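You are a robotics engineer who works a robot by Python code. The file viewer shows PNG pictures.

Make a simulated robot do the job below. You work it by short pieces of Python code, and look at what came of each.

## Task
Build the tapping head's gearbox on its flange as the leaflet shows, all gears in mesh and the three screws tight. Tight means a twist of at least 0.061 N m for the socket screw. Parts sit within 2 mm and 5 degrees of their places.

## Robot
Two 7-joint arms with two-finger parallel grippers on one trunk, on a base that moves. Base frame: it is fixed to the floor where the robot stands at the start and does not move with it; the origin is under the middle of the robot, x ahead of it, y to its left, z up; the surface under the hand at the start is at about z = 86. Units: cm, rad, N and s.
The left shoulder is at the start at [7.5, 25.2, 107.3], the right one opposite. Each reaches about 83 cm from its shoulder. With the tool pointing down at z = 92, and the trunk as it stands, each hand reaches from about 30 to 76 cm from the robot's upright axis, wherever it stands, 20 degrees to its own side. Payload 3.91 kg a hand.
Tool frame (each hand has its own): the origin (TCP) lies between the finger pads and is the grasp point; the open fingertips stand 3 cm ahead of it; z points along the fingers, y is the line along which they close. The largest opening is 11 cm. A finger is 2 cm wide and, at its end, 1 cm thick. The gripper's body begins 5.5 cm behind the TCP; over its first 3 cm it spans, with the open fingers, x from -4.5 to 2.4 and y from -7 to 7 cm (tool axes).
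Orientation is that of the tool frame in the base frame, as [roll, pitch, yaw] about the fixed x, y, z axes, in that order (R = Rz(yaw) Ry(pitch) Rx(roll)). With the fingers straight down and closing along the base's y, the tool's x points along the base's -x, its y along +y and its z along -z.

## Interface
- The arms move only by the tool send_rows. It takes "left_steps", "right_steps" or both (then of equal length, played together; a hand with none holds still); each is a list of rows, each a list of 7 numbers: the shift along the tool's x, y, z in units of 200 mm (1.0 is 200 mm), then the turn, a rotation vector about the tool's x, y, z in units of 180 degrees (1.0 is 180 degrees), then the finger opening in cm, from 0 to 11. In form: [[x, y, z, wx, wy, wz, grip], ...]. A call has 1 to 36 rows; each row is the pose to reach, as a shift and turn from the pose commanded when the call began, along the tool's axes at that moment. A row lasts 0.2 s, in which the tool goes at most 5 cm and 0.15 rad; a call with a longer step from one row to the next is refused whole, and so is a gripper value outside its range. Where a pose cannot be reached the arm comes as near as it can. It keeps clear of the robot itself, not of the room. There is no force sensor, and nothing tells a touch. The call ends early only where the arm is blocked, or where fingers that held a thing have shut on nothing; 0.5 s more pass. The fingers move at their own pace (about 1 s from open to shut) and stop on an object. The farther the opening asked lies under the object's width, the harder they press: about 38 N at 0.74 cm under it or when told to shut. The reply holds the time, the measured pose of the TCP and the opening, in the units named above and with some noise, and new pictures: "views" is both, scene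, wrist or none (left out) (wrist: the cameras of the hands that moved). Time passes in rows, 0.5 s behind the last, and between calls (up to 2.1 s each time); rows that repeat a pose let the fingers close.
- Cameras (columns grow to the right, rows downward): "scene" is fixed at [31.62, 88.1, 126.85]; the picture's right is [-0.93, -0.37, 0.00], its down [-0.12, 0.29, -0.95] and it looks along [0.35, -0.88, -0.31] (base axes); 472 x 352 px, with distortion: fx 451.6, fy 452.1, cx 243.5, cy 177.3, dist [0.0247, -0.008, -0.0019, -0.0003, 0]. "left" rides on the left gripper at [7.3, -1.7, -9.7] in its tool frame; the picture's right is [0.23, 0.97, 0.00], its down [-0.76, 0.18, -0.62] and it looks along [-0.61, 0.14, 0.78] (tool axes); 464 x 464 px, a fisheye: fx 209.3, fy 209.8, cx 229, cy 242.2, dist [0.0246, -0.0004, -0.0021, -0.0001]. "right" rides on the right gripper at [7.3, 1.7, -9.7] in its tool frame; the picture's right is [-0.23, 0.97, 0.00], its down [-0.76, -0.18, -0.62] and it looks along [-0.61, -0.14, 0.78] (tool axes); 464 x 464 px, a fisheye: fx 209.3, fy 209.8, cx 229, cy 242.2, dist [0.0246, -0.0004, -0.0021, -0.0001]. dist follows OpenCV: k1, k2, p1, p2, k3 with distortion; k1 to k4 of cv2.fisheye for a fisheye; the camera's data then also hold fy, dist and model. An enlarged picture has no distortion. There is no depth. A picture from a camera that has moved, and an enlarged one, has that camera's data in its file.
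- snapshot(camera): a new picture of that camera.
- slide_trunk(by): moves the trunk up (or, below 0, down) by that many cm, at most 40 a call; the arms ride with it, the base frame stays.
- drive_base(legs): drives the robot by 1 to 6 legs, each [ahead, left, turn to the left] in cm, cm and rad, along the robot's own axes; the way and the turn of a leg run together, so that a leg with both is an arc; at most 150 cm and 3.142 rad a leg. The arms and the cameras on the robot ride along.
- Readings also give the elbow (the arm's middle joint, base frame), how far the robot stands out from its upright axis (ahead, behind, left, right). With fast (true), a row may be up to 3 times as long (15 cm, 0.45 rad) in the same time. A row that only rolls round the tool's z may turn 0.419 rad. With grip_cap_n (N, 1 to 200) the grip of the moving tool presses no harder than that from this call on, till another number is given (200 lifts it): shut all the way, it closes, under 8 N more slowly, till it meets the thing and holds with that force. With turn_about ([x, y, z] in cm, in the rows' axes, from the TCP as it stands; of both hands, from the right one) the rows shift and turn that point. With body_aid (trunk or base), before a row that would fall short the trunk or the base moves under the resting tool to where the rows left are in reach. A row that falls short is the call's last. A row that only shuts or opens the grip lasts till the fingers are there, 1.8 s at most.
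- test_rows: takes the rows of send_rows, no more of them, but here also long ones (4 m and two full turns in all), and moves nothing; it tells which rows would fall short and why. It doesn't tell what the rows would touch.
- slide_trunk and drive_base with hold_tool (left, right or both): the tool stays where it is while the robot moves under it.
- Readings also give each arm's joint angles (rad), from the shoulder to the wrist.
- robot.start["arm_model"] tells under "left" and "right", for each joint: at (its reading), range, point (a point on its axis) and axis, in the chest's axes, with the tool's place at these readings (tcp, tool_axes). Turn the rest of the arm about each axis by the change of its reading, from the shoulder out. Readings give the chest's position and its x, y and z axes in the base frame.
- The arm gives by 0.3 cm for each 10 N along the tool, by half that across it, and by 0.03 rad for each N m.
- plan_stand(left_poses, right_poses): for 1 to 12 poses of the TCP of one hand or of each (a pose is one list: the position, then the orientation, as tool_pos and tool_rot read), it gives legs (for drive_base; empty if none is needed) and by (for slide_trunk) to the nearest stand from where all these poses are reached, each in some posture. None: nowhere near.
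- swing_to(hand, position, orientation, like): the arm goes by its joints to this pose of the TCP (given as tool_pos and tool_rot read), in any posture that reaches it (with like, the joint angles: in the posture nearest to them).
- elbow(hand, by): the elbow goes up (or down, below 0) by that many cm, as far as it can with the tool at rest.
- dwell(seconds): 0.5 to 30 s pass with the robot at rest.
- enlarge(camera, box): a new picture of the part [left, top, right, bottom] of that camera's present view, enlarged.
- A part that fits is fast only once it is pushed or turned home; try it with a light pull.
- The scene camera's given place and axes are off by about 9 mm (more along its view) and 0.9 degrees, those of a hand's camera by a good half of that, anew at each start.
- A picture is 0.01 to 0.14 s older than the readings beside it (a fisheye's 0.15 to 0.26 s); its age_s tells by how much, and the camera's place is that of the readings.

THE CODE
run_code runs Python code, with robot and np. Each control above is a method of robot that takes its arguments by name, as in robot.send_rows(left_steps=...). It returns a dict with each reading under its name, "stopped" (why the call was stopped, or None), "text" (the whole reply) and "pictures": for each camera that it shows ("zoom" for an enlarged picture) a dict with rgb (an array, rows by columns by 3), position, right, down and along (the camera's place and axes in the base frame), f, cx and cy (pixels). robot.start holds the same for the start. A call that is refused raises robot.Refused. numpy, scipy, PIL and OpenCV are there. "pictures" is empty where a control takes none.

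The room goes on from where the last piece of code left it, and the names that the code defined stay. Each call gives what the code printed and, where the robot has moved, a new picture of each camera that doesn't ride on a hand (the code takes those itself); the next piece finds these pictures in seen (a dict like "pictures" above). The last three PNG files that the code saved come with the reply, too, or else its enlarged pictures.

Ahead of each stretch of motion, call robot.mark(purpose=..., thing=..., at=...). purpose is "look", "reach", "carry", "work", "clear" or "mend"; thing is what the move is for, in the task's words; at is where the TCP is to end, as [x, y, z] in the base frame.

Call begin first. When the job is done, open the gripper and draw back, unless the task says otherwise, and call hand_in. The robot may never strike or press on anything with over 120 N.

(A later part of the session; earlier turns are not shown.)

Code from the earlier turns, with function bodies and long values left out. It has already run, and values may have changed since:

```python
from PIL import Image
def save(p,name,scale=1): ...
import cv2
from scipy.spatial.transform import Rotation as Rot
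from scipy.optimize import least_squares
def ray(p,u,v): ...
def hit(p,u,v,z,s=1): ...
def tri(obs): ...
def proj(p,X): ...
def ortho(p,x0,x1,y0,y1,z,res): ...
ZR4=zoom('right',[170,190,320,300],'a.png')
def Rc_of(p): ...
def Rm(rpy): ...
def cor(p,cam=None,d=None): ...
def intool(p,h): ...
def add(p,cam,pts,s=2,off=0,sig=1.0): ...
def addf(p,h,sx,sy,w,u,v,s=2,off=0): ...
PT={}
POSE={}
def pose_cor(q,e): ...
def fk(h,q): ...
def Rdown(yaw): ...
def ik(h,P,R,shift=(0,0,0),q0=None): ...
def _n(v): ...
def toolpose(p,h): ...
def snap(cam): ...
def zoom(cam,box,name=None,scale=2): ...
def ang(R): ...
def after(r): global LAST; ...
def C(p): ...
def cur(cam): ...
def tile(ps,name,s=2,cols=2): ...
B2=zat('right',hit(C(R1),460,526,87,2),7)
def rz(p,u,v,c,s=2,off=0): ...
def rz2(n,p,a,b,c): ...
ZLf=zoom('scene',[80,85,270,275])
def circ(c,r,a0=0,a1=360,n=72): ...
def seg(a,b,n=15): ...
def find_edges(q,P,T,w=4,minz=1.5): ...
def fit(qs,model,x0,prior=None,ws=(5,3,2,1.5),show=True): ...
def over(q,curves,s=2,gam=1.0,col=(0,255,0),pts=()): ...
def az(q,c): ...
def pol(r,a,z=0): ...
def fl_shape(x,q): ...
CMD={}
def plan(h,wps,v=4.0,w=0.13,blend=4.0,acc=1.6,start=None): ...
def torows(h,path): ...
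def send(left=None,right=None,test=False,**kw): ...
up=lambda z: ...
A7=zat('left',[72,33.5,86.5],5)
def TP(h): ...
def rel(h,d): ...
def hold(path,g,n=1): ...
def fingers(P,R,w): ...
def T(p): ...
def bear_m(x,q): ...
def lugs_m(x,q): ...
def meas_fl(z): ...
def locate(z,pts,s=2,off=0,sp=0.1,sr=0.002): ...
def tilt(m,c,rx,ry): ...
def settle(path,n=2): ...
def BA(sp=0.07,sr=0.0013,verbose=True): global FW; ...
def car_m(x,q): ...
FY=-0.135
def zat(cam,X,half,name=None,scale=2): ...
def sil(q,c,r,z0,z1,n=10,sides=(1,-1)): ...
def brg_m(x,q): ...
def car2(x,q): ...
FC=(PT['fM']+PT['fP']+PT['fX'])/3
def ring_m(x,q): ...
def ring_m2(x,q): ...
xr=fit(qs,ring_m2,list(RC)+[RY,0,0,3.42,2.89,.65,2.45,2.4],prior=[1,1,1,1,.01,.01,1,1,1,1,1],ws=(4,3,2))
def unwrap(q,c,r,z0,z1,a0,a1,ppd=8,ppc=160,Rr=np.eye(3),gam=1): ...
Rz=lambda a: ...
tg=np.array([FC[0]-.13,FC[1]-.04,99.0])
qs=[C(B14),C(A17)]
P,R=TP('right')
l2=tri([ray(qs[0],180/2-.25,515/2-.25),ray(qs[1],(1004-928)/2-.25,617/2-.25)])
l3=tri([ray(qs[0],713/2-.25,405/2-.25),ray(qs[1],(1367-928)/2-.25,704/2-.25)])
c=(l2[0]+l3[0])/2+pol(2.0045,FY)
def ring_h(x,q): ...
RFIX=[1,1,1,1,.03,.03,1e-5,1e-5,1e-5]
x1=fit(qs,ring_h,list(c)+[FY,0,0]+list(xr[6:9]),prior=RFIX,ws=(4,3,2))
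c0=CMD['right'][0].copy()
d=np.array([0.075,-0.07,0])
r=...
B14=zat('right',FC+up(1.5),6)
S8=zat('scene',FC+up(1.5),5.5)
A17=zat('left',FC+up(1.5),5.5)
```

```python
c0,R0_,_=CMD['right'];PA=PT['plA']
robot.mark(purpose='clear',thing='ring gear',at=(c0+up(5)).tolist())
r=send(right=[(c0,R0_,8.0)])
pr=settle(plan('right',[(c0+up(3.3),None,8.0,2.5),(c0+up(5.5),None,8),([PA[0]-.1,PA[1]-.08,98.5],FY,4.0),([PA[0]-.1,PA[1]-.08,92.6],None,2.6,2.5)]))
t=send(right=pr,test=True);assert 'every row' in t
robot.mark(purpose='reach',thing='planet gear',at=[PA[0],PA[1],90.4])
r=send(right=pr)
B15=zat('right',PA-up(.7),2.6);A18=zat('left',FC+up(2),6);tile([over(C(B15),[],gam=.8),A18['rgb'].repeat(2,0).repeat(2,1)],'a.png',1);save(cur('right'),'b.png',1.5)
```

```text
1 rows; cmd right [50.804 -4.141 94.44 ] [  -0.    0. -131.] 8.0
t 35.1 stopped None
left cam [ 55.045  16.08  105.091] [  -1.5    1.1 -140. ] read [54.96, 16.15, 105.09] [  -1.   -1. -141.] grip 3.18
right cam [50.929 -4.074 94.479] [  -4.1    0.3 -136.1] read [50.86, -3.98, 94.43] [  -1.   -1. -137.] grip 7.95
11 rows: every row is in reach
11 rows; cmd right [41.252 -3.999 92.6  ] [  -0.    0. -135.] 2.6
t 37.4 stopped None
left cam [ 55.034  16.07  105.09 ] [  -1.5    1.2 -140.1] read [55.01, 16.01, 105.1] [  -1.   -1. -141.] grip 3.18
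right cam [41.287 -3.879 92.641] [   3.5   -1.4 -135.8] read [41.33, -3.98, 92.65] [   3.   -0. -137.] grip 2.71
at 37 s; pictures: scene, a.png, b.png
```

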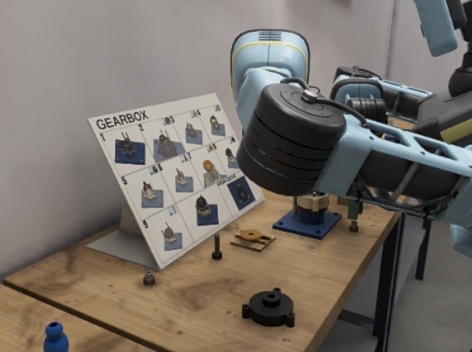

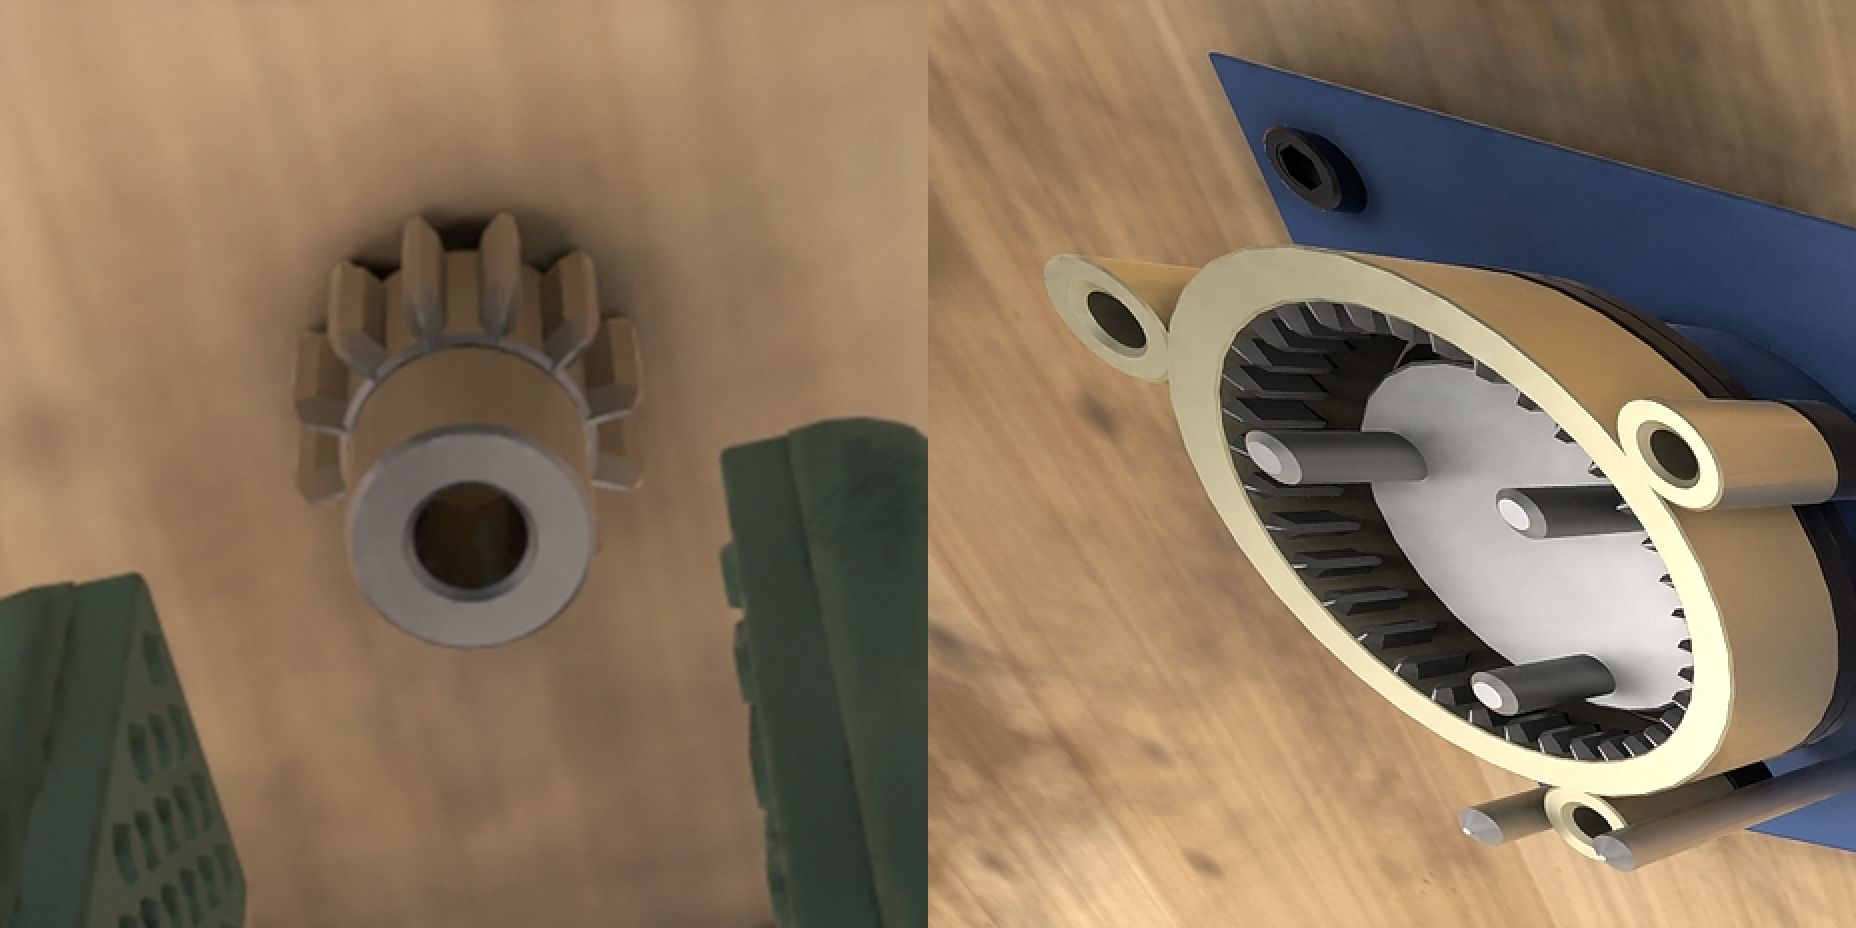

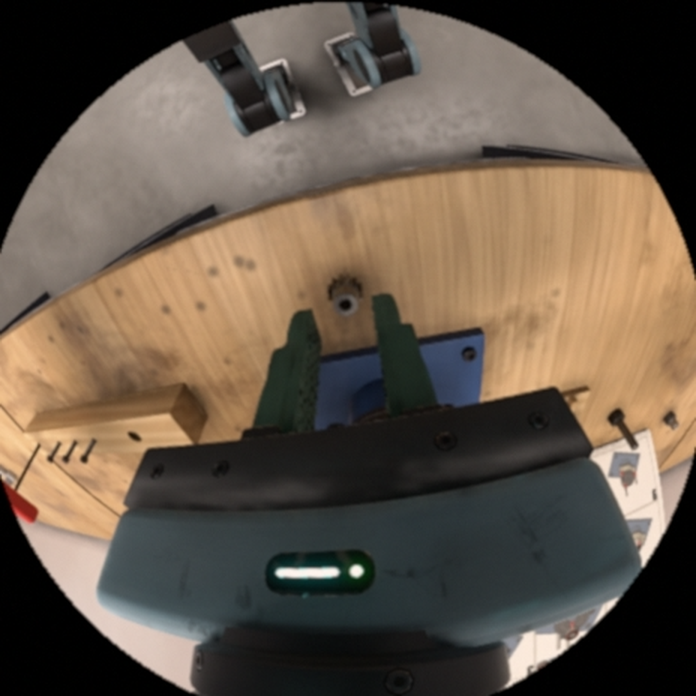

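```python
B16=zat('right',[45,-1,87],6)
add(B15,'right',dict(plA=(471,541)),sig=2);addf(B15,'right',1,-1,2.71,138,570);addf(B15,'right',1,1,2.71,720,449)
locate(B15,dict(plA=(471,541)))
locate(A18,dict(bMM=(1300,167),gM=(1466,831),gP=(1599,858)),off=928)
locate(B14,dict(bMM=(94,224),bMP=(782,48),gM=(469,799),gP=(596,782)))
def hub_m(x,q,rh=None):
    c=x[:3];a=az(q,c);rh=rh or RH
    return [circ(c-up(.02),rh,a-80,a+80,30),circ(c-up(HH),rh,a+120,a+240,20)]+sil(q,c,rh,-.85,-.1,8)
S9=zat('scene',PA,3);A19=zat('left',PA-up(.7),2.6)
qs=[C(B15),C(S9),C(A19)]
def hub_s(x,q):
    global RH,HH
    RH,HH=x[3],x[4];return hub_m(x,q)
xp=fit(qs,hub_s,list(PA)+[.68,.95],ws=(5,3,2));RH,HH=xp[3:5];P,R=TP('right');print('planet top in tool',R.T@(xp[:3]-P))
def pins_m(x,q): return [circ(x[:3]+pol(1.8,x[3]+k*2*np.pi/3),.179,n=16) for k in range(3)]+sum([sil(q,x[:3]+pol(1.8,x[3]+k*2*np.pi/3),.29,-1.5,-.3,8) for k in range(3)],[])
xpin=fit([C(A18),C(B14)],pins_m,list(FC+[0.03,-.02,3.3])+[FY],ws=(4,3,2))
xring=fit([C(A18),C(B14)],ring_m,list(FC+up(2.62))+[FY,0,0]+list(xr[6:9]),prior=[1,1,1,1,.002,.002,1e-5,1e-5,1e-5],ws=(4,3,2));print(xpin[:3]-FC,xring[:3]-FC)
def polar(q,c,r0,r1,a0,a1,ppd=4,ppc=250,Rr=np.eye(3),gam=1):
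    A,Rd=np.meshgrid(np.radians(np.arange(a0,a1,1/ppd)),np.arange(r1,r0,-1/ppc))
    X=np.stack([Rd*np.cos(A),Rd*np.sin(A),0*A],-1)@Rr.T+c;uv=proj(q,X).astype(np.float32);im=cv2.remap(q['rgb'],uv[...,0],uv[...,1],cv2.INTER_CUBIC)
    im=(255*(im/255.)**gam).astype(np.uint8)
    for a in range(int(np.ceil(a0/10))*10,int(a1),10):
        u=int((a-a0)*ppd);cv2.line(im,(u,0),(u,12),(0,255,0),1);cv2.putText(im,str(a),(u+2,24),0,.35,(0,255,0),1)
    return im
Image.fromarray(np.vstack([polar(qs[0],xp[:3]-up(HH),.6,1.25,40,280,ppd=6,gam=.7),unwrap(qs[0],xp[:3],1.02,-2.4,-.7,40,280,ppd=6,ppc=200,gam=.7)])).save('b.png')
tile([over(q,hub_m(xp,q)) for q in qs[:2]],'a.png',1)
```

```text
locate [-0.015 -0.043  0.   ] [-0.253  0.085 -0.144] res [-0.  0.]
locate [-0.016  0.033 -0.015] [-0.923  0.888  0.572] res [-0.3  0.1 -0.4 -0.   0.7 -0.1]
locate [-0.01  -0.06  -0.088] [-1.638  0.641 -1.337] res [-0.4 -0.6 -0.2  0.7  0.3  0.5  0.2 -0.7]
fit [41.331 -3.916 88.089  0.668  0.972] n 149 med px 0.27
planet top in tool [-0.054  0.002  4.552]
fit [50.942 -4.078 94.182 -0.132] n 186 med px 0.38
fit [50.922 -4.021 93.504 -0.136 -0.     0.     3.417  2.896  0.633] n 272 med px 0.37
[ 0.083 -0.047  3.296] [0.063 0.01  2.618]
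at 37 s; pictures: b.png, a.png
```

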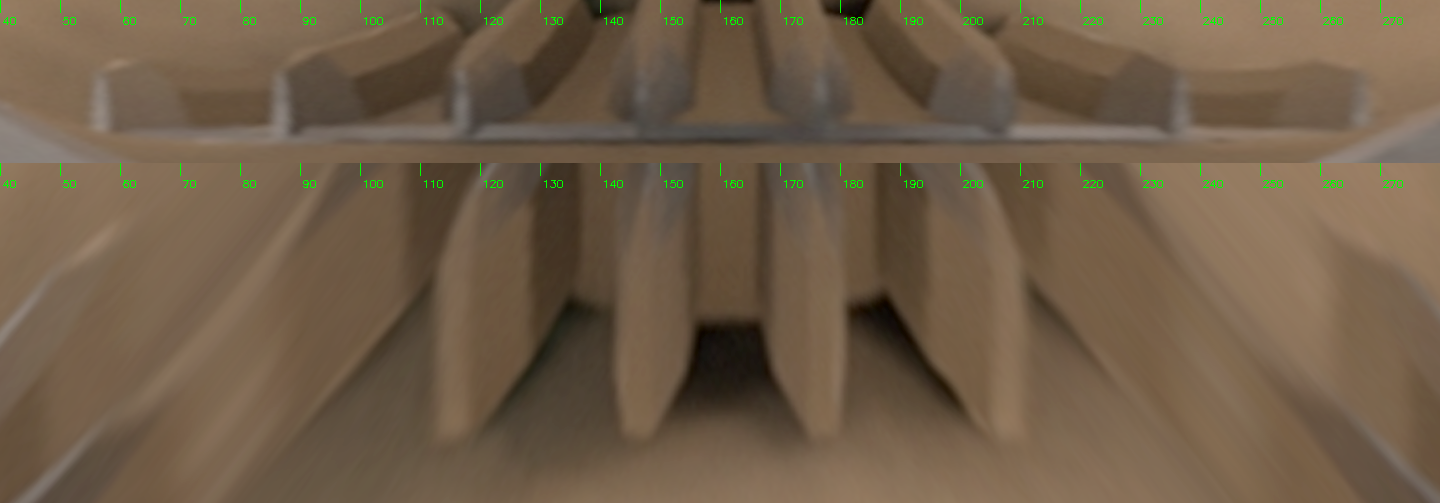

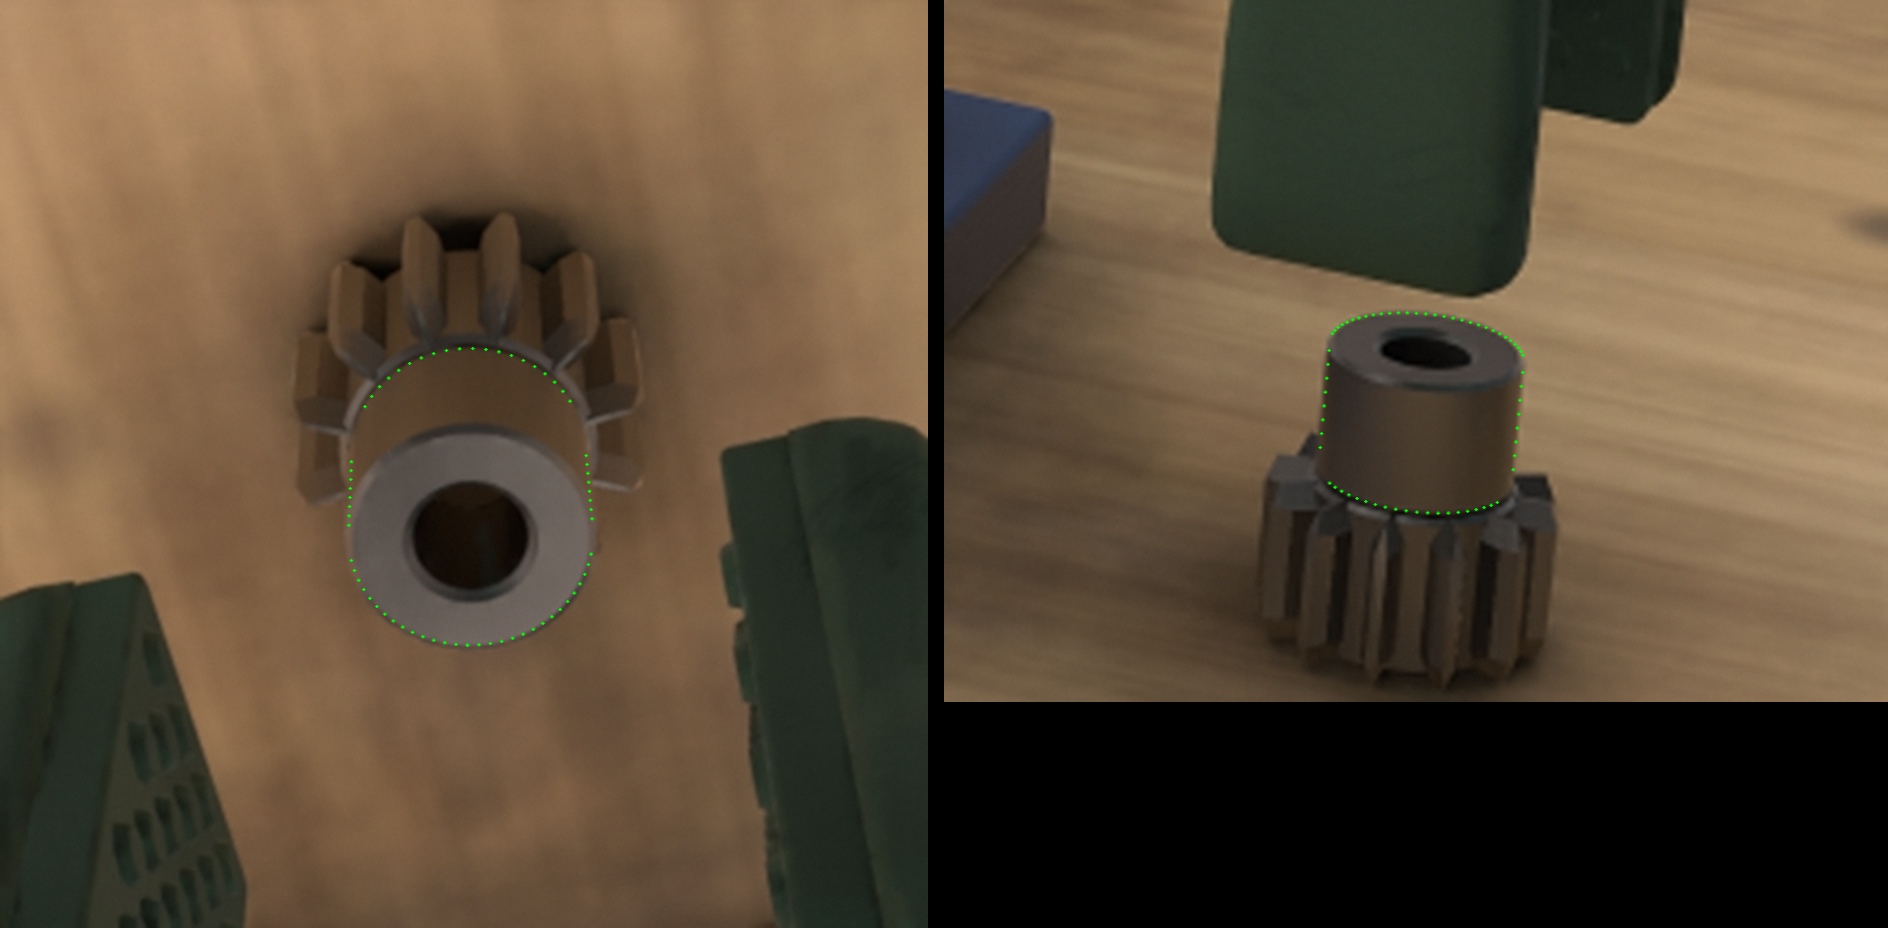

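```python
tg=rel('right',[-0.054,0.0,2.26])
robot.mark(purpose='reach',thing='planet gear',at=tg.tolist())
r=send(right=hold(settle(plan('right',[(tg,None,2.3,1.5)]),1),0.0),grip_cap_n=25)
assert 1.0<r['right_grip_width']<1.5
PIN=lambda k,x=None:(xpin if x is None else x)[:3]+pol(1.8,(xpin if x is None else x)[3]+k*2*np.pi/3)
pn=PIN(2);robot.mark(purpose='carry',thing='planet gear',at=[pn[0],pn[1],96.7])
c0=CMD['right'][0];tg=np.array([pn[0]-.1,pn[1]-.07,99.3])
r=send(right=settle(plan('right',[([c0[0],c0[1],100],None,None),(tg+up(1.2),FY-np.radians(5),None),(tg,None,None,1.5)])))
B17=zat('right',FC+up(3),6.0);B18=zat('right',pn+up(1.5),2.6);A20=zat('left',FC+up(2.5),6);tile([B17,A20],'a.png');save(B18,'b.png',2)
```

```text
5 rows; cmd right [41.306 -4.007 90.34 ] [  -0.    0. -135.] 0.0
t 39.3 stopped None
left cam [ 55.045  16.08  105.091] [  -1.5    1.1 -140. ] read [55.02, 16.01, 105.1] [  -1.   -1. -141.] grip 3.18
right cam [41.475 -3.85  90.486] [   3.5   -0.7 -137.4] read [41.45, -3.99, 90.54] [   3.   -0. -137.] grip 1.26
10 rows; cmd right [49.745 -5.575 99.3  ] [  -0.     0.  -222.3] 0.0
t 41.4 stopped None
left cam [ 55.044  16.08  105.09 ] [  -1.5    1.2 -140.1] read [55.02, 16.01, 105.1] [  -1.   -1. -141.] grip 3.18
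right cam [49.921 -5.65  99.451] [  -3.1    1.4 -219.7] read [49.92, -5.69, 99.47] [  -4.    1. -222.] grip 1.26
at 41 s; pictures: scene, a.png, b.png
```

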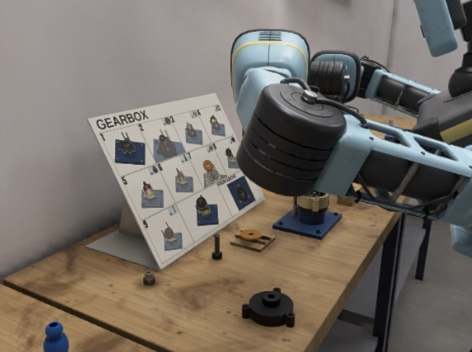

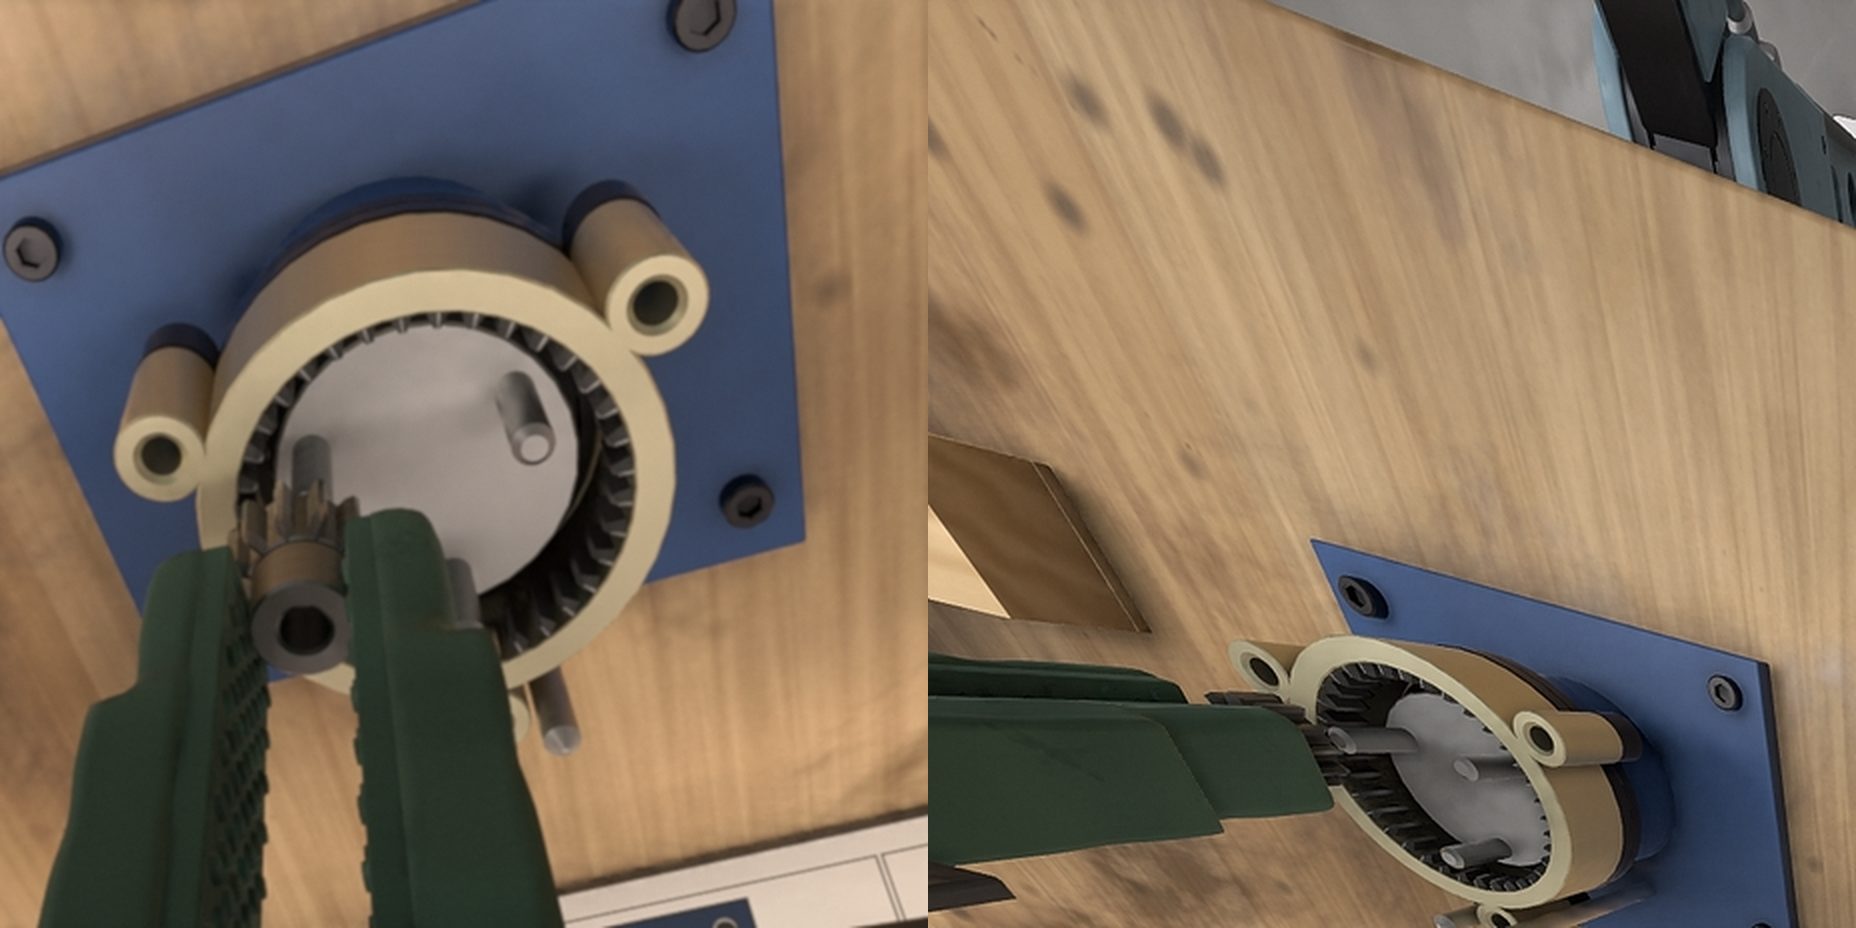

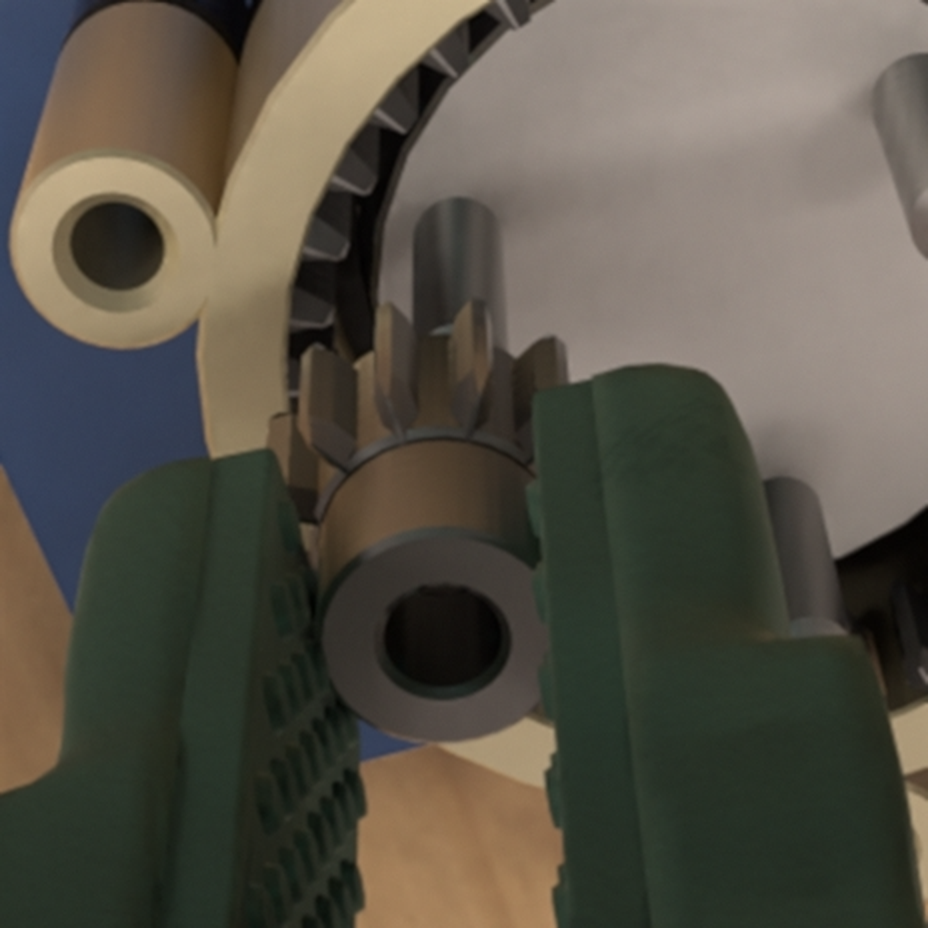

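```python
def loc_edges(zs,curves,ws=(4,3,2),sp=0.1,sr=0.0015):
    k=(zs[0]['cam'],zs[0]['stop']);qs=[cor(z) for z in zs];pos=qs[0]['position'];cv=curves(C(zs[0]));e0=POSE.get(k,np.zeros(6)).copy();e0[3:]*=0.0+1
    def m(e,q):
        Rr=Rot.from_rotvec(e[3:]).as_matrix();return [((a-pos-e[:3])@Rr+pos,b@Rr) for a,b in cv]
    e=fit(qs,m,e0,prior=[sp]*3+[sr]*3,ws=ws);POSE[k]=e;return e
def ringworld(q):
    x=xring;c=x[:3];a=az(q,c);m=ring_m(x,q)
    for k in range(3): m.append(circ(c+pol(4.009,x[3]+k*2*np.pi/3),.39,n=16))
    for n in('bMM','bMP','bPP','bPM'): b=az(q,PT[n]);m.append(circ(PT[n]-up(.02),.46,b-85,b+85,14))
    return m
for k,n in enumerate(('RX','RP','RM')): PT[n]=xring[:3]+pol(4.009,xring[3]+k*2*np.pi/3)
def locate(z,pts,s=2,off=0,sp=0.1,sr=0.001):
    q0=cor(z);X=np.array([PT[n] for n in pts]);uv=(np.array(list(pts.values()),float)-[off,0]+.5)/s-.5
    sol=least_squares(lambda e:np.concatenate([(proj(pose_cor(q0,e),X)-uv).ravel()/.8,e/([sp]*3+[sr]*3)]),np.zeros(6),x_scale='jac')
    POSE[(z['cam'],z['stop'])]=sol.x;print('locate',sol.x[:3],sol.x[3:]*1000,'res',(sol.fun[:-6]*.8).round(1))
locate(B17,dict(RM=(159,458),RP=(657,304),bMM=(28,253),bPP=(749,506)));loc_edges([B17],ringworld)
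locate(A20,dict(RM=(1260,668),RP=(1539,738),bMM=(1358,595),bMP=(1722,692)),off=928);A21=zat('left',pn+up(.5),3.5);loc_edges([A20,A21],ringworld)
P,R=TP('right');print(P,ang(R)*1000)
def hub_h(x,q):
    c=x[:3];a=az(q,c);return tilt([circ(c-up(.02),RH,a-50,a+40,20),circ(c-up(HH),RH,a+125,a+235,30),circ(c-up(.04),RH,a+125,a+235,30),circ(c,x[4],n=30)],c,*(x[3]*np.array([-np.sin(YW),np.cos(YW)])))
YW=ang(R)[2]
xh=fit([C(B18)],hub_h,list(P+R@[0.08,0,2.4])+[0,.37],prior=[1,1,.08,.01,.05],ws=(5,3,2));print('in tool',R.T@(xh[:3]-P))
def pinv(x,q):
    m=[]
    for k in range(3):
        c=x[:3]+pol(1.8,x[3]+k*2*np.pi/3);a=az(q,c)
        if q['cam']=='left': m+=[circ(c,.179,n=16)]+sil(q,c,.29,-1.5,-.3,8)
        elif k==1: m+=[circ(c,.179,n=16)]+sil(q,c,.29,-1.8,-.3,8)
        elif k==2: m+=[circ(c-up(2),.29,a+100,a+260,16)]+sil(q,c,.29,-1.9,-.8,8)
    return m
xpin=fit([C(B17),C(B18),C(A21)],pinv,xpin,ws=(4,3,2));pn=PIN(2);print('planet top - pin top',xh[:3]-pn)
def teeth(c,th,ks=range(12)):
    m=[]
    for k in ks:
        a=th+k*np.pi/6;m+=[seg(c+pol(.7,a,-HH),c+pol(1.02,a,-HH),4),seg(c+pol(1.02,a,-HH),c+pol(1.02,a,-2.1),8)]
    return m
th=np.radians(26.7)+YW-FY
tile([over(C(B18),hub_h(xh,C(B18))+pinv(xpin,C(B18))+teeth(xh[:3],th,range(2,9))),over(C(A21),pinv(xpin,C(A21))+teeth(xh[:3],th,range(0,7))+fingers(P,R,1.26),gam=.6)],'a.png',1)
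```

```text
locate [-0.026  0.041 -0.096] [-0.161  0.347 -0.131] res [ 0.5  0.1  0.2  0.  -0.2 -0.1 -0.8 -0.2]
fit [ 0.012  0.045 -0.087 -0.     0.003  0.   ] n 175 med px 0.24
locate [ 0.016 -0.019  0.03 ] [-0.438  0.244  0.088] res [ 0.5  0.7  0.5 -0.4 -1.2 -0.3 -0.  -0. ]
fit [ 0.019  0.035  0.057  0.     0.001 -0.001] n 277 med px 0.21
[49.9   -5.605 99.341] [  -3.289    4.679 -219.416]
fit [49.768 -5.568 97.103  0.011  0.362] n 49 med px 0.51
in tool [0.128 0.017 2.238]
fit [50.924 -4.04  94.213 -0.133] n 148 med px 0.26
planet top - pin top [-0.057 -0.102  2.89 ]
at 41 s; pictures: a.png
```

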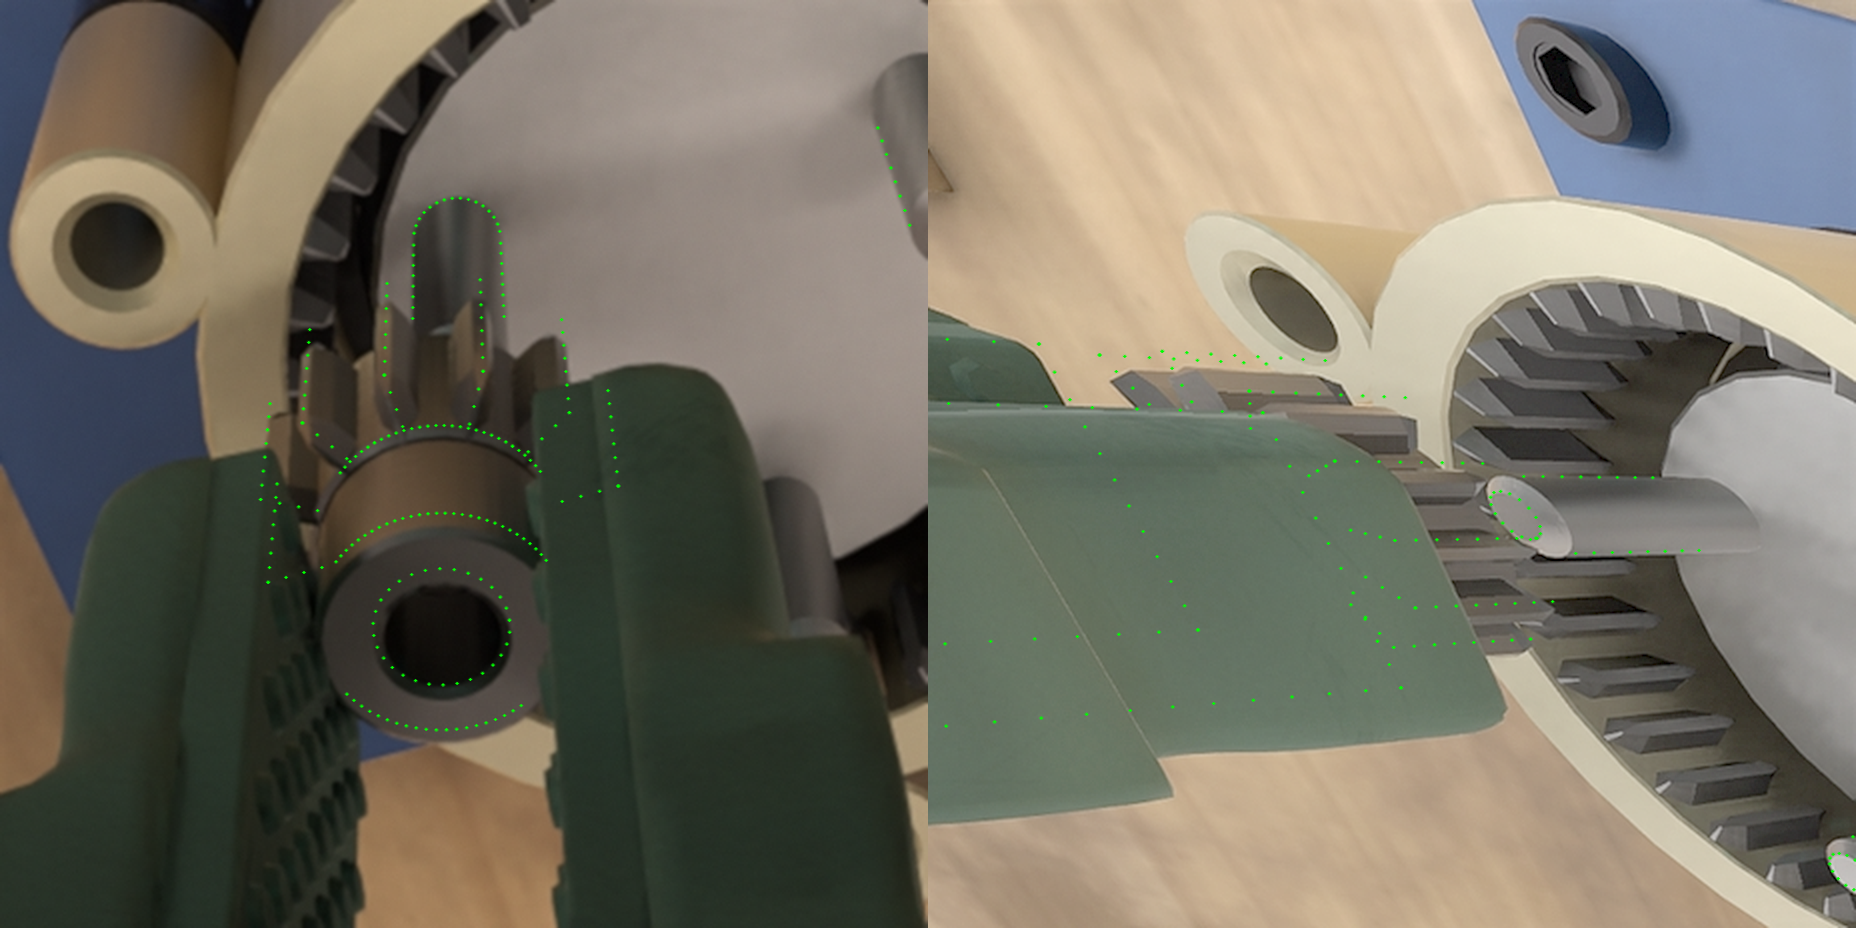

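```python
c=hit(C(B18),443,640,P[2]-2.38,2)
xh=fit([C(B18)],hub_h,list(c)+[0,.37],prior=[1,1,.08,.01,.05],ws=(3,2,1.5));print('in tool',R.T@(xh[:3]-P),'planet top - pin top',xh[:3]-pn)
tile([over(C(B18),hub_h(xh,C(B18))+teeth(xh[:3],th,range(2,9))),over(C(A21),teeth(xh[:3],th,range(0,7)),gam=.6)],'a.png',1)
Image.fromarray(polar(C(B18),xh[:3]-up(HH),.6,1.25,40,280,ppd=6,gam=.7)).save('b.png')
```

```text
fit [49.826 -5.593 97.142 -0.008  0.363] n 102 med px 0.20
in tool [0.066 0.004 2.198] planet top - pin top [ 0.001 -0.128  2.93 ]
at 41 s; pictures: a.png, b.png
```

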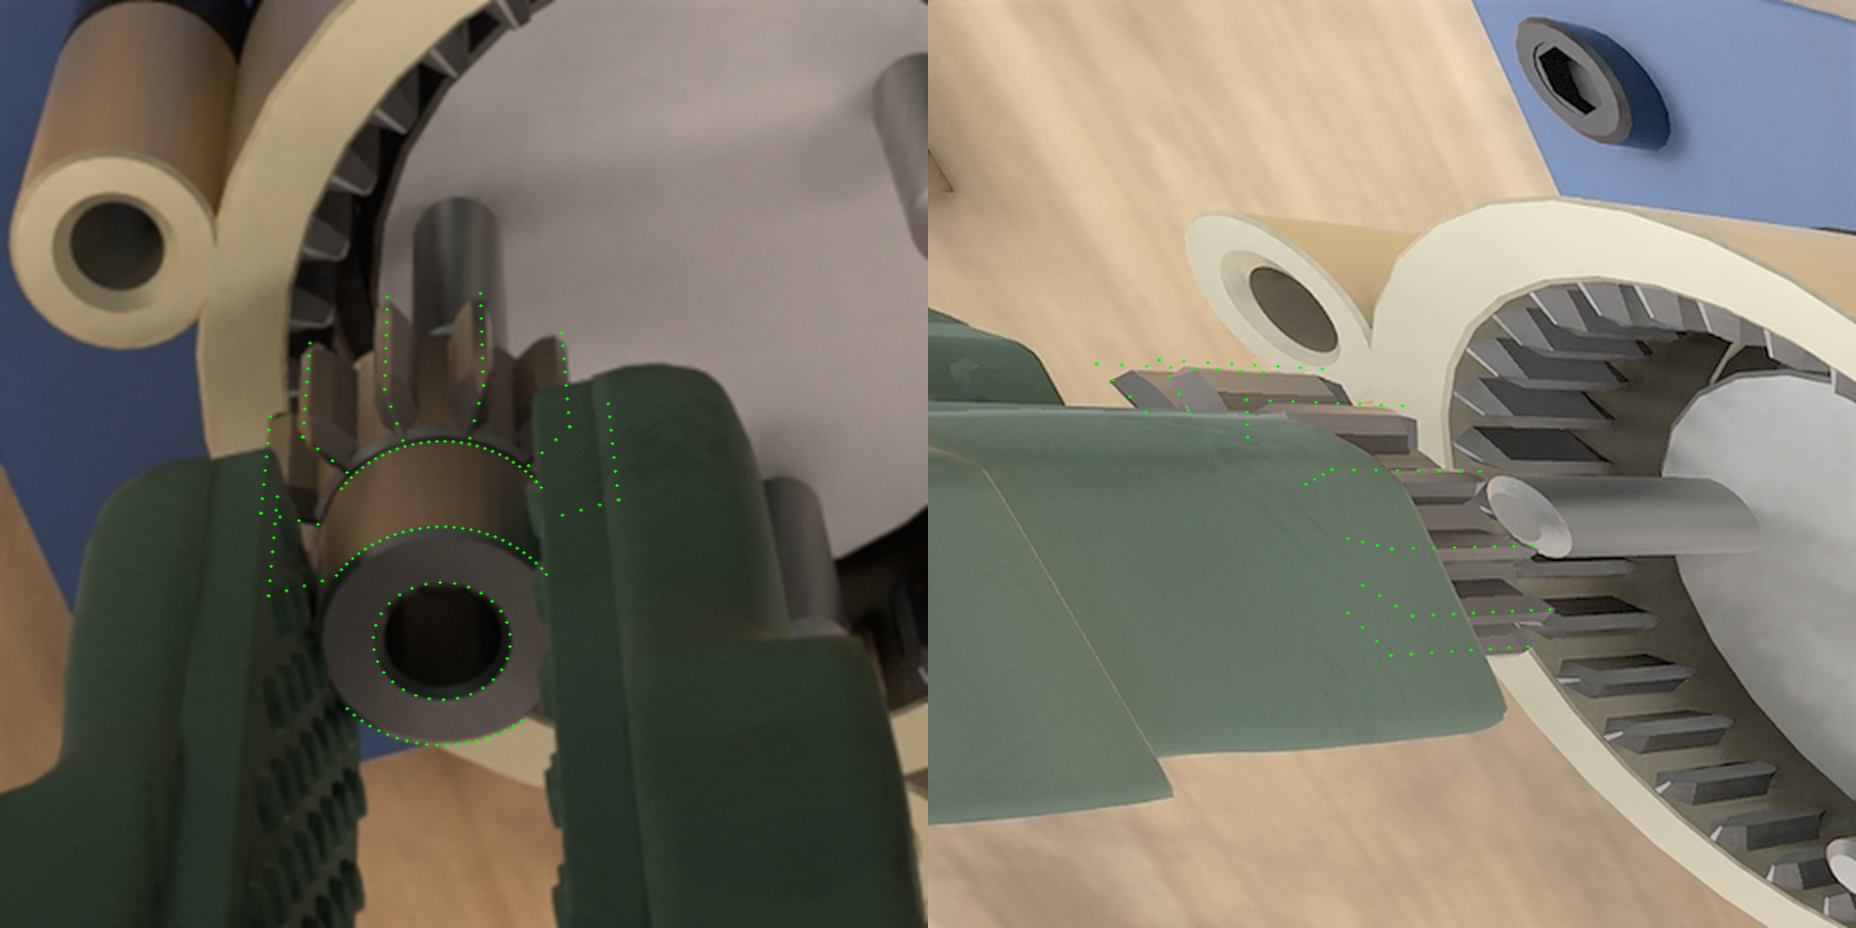

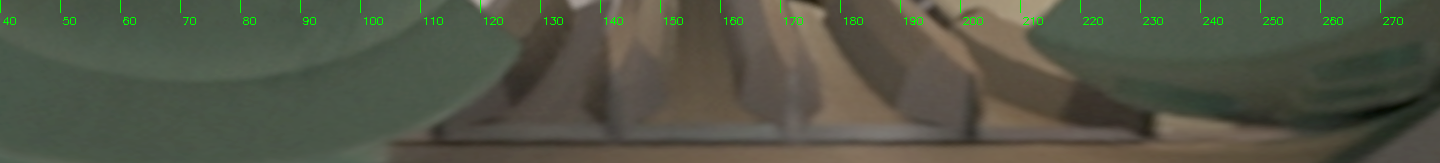

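```python
c0=CMD['right'][0].copy();d=np.array([-0.035,0.145,0]);Rr_=CMD['right'][1]
pth=[(c0+d*a+up(-z),Rr_,0.0) for a,z in((1,.1),(1,.3),(1,.55),(1,.8),(1,1.1),(1,1.4),(1,1.7),(1,2.05),(1,2.4),(1,2.62),(1,2.62))]
r=send(right=pth)
B17=zat('right',FC+up(2.5),5.5);A20=zat('left',FC+up(2.8),3.8);tile([over(C(B17),[],gam=.8),over(C(A20),[],gam=.7)],'a.png',1)
```

```text
11 rows; cmd right [49.71 -5.43 96.68] [  -0.     0.  -222.3] 0.0
t 43.7 stopped None
left cam [ 55.045  16.071 105.091] [  -1.4    1.1 -140. ] read [55.03, 16.01, 105.1] [  -1.   -1. -141.] grip 3.18
right cam [49.87  -5.37  96.941] [  -4.8   -0.7 -220.2] read [49.73, -5.4, 96.73] [  -4.    1. -222.] grip 1.26
at 44 s; pictures: scene, a.png
```

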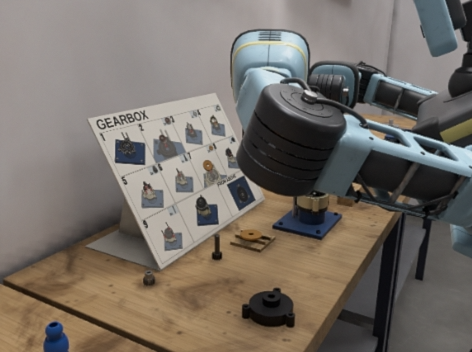

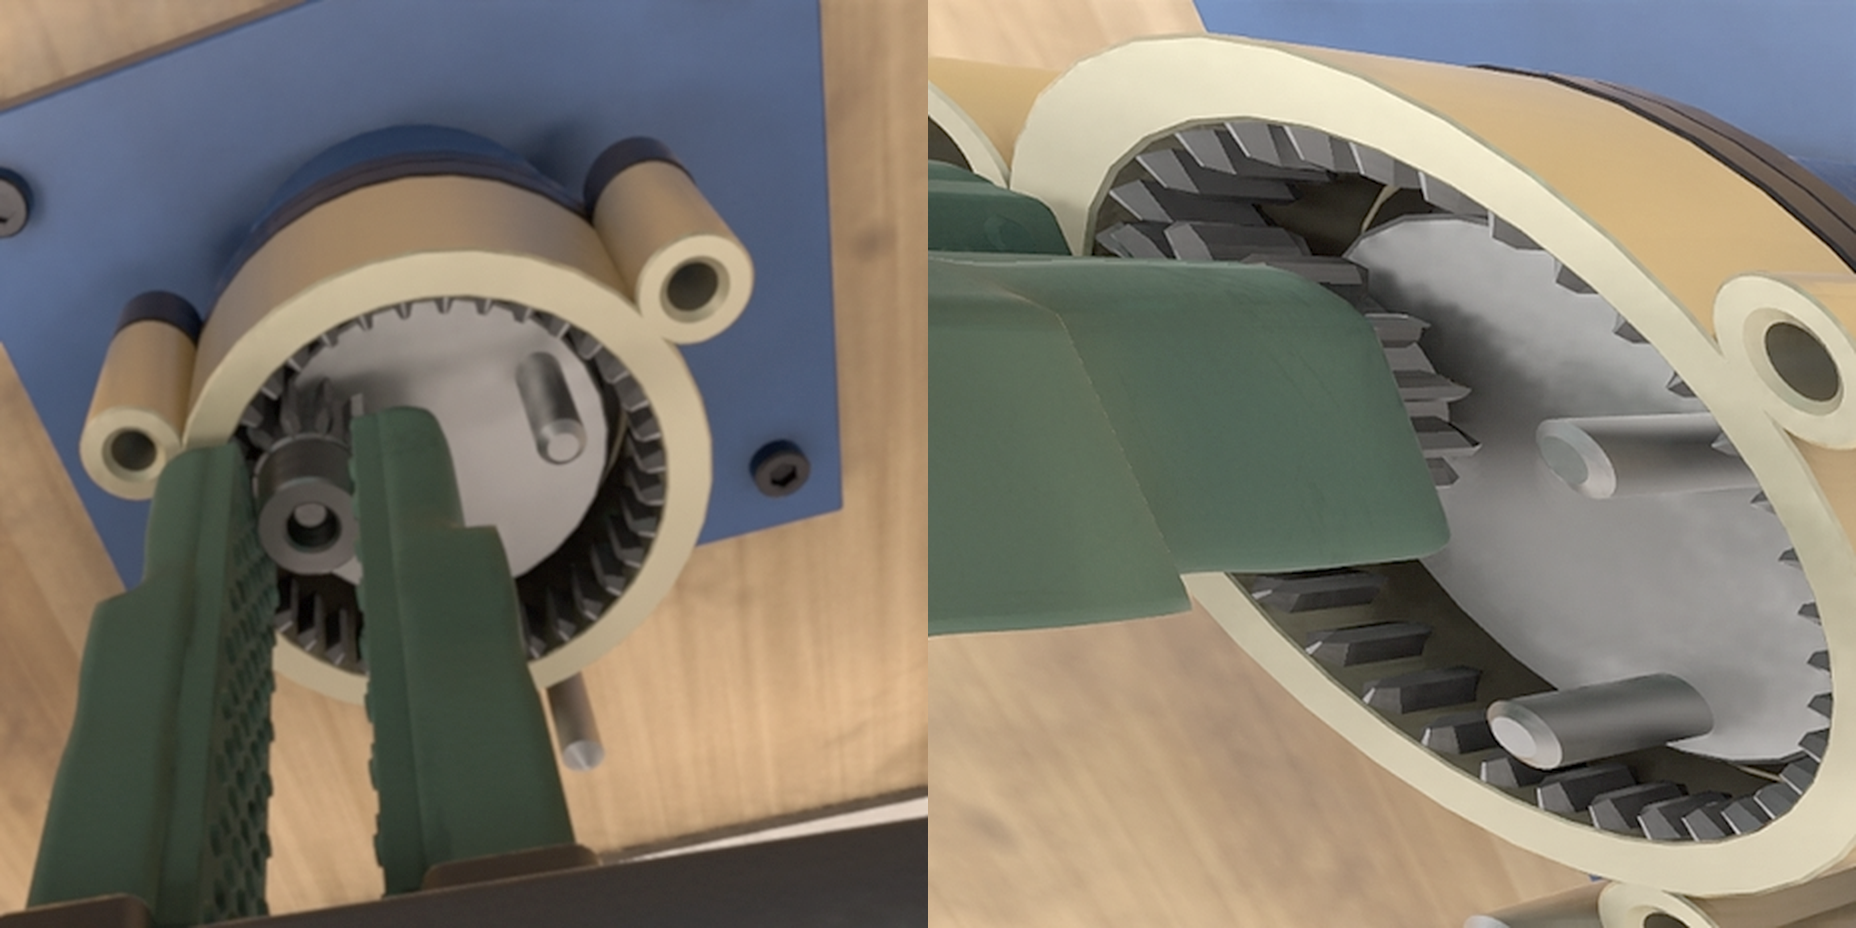

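```python
PC=hit(C(B2),476,528,88.08,2);print('planet C',PC)
q=C(ZLf);bl=hit(q,416,682,86.3,2);br=hit(q,805,421,86.3,2);e=_n(bl-br)
for u,v,b in((148,124,bl),(621,29,br)):
    o,d=ray(q,u/2,v/2);print('leaf',b,o+d*((b-o)@e)/(d@e))
print('foot corner',hit(C(B2),861,655,86.1,2),'board corner',hit(C(ZR4),537,479,86.3,2),'left corner',hit(C(A7),985-928,400,86.3,2))
q=T(cur('right'))
def hitx(q,u,v,x): o,d=ray(q,u/2,v/2);return o+d*(x-o[0])/d[0]
for u,v in((187,595),(745,517),(167,668),(795,610),(130,780),(855,757),(300,850),(560,838)): print(hitx(q,u,v,2.4))
save(cur('left'),'a.png',2)
```

```text
planet C [ 78.371 -21.615  88.08 ]
leaf [71.194 27.757 86.3  ] [ 86.054  25.7   112.372]
leaf [ 65.42  -13.967  86.3  ] [ 80.305 -16.027 112.338]
foot corner [ 84.773 -16.439  86.1  ] board corner [ 65.618 -13.856  86.3  ] left corner [71.057 27.919 86.3  ]
[ 2.4   -5.713 -5.525]
[ 2.4    5.481 -5.7  ]
[ 2.4   -5.331 -7.371]
[ 2.4    5.396 -7.656]
[ 2.4   -5.285 -9.717]
[ 2.4    5.318 -9.972]
[  2.4    -1.613 -10.067]
[ 2.4    1.559 -9.832]
at 44 s; pictures: a.png
```

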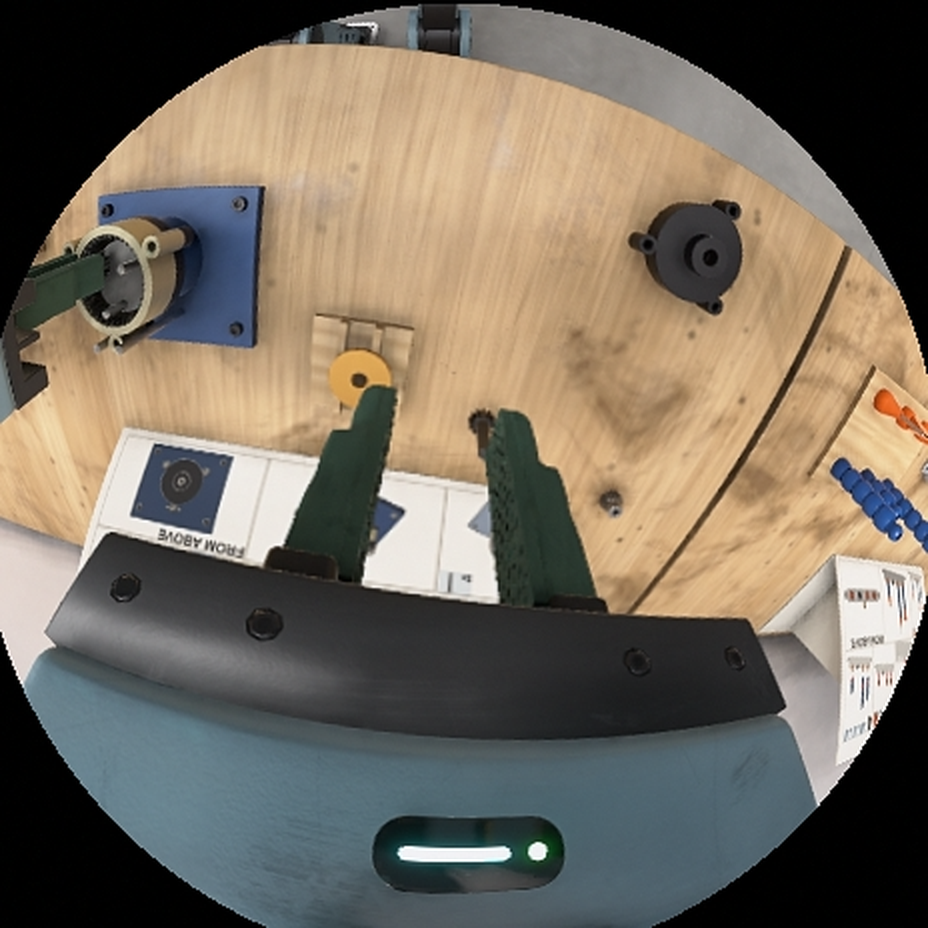

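```python
UB=np.array([np.cos(-.136),np.sin(-.136),0]);VB=np.array([-UB[1],UB[0],0]);BR=np.array([65.6,-13.86,0])
BW=lambda u,v,z:BR+u*UB+v*VB+up(z)
c0,R0_,_=CMD['right']
pr=settle(plan('right',[(c0+up(1.5),None,2.2,1.5),(c0+up(4.5),None,2.2),(BW(-1,-9.5,100),FY,2.6),(BW(13.5,-9.5,93.5),None,2.6),([PC[0]-.15,PC[1]-.25,92.4],None,None,2.0)],start=[c0,R0_,2.2]))
t=send(right=pr,test=True);assert 'every row' in t
robot.mark(purpose='clear',thing='planet gear',at=(c0+up(4)).tolist())
r=send(right=[(c0,R0_,2.2)])
robot.mark(purpose='reach',thing='planet gear',at=[PC[0],PC[1],90.4])
r=send(right=pr)
B15=zat('right',PC-up(.7),2.6);B16=zat('right',PC+[-2,0,-2],7);A18=zat('left',FC+up(2),5.2);tile([over(C(B15),[],gam=.8),over(C(B16),[])],'a.png',1);save(A18,'b.png',2)
```

```text
17 rows: every row is in reach
1 rows; cmd right [49.71 -5.43 96.68] [  -0.     0.  -222.3] 2.2
t 44.3 stopped None
left cam [ 55.045  16.08  105.091] [  -1.5    1.1 -140. ] read [55.02, 16.01, 105.1] [  -1.   -1. -141.] grip 3.18
right cam [49.871 -5.371 96.922] [  -4.9   -0.9 -220.2] read [49.73, -5.4, 96.7] [  -4.    1. -222.] grip 2.18
17 rows; cmd right [ 78.221 -21.865  92.4  ] [  -0.    0. -135.] 2.6
t 47.8 stopped None
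left cam [ 55.045  16.07  105.091] [  -1.4    1.1 -140.2] read [55.02, 16.01, 105.1] [  -1.   -1. -141.] grip 3.18
right cam [ 78.135 -21.852  92.307] [   0.2    3.3 -141.7] read [78.24, -22.04, 92.29] [  -2.    5. -143.] grip 2.44
at 48 s; pictures: scene, a.png, b.png
```

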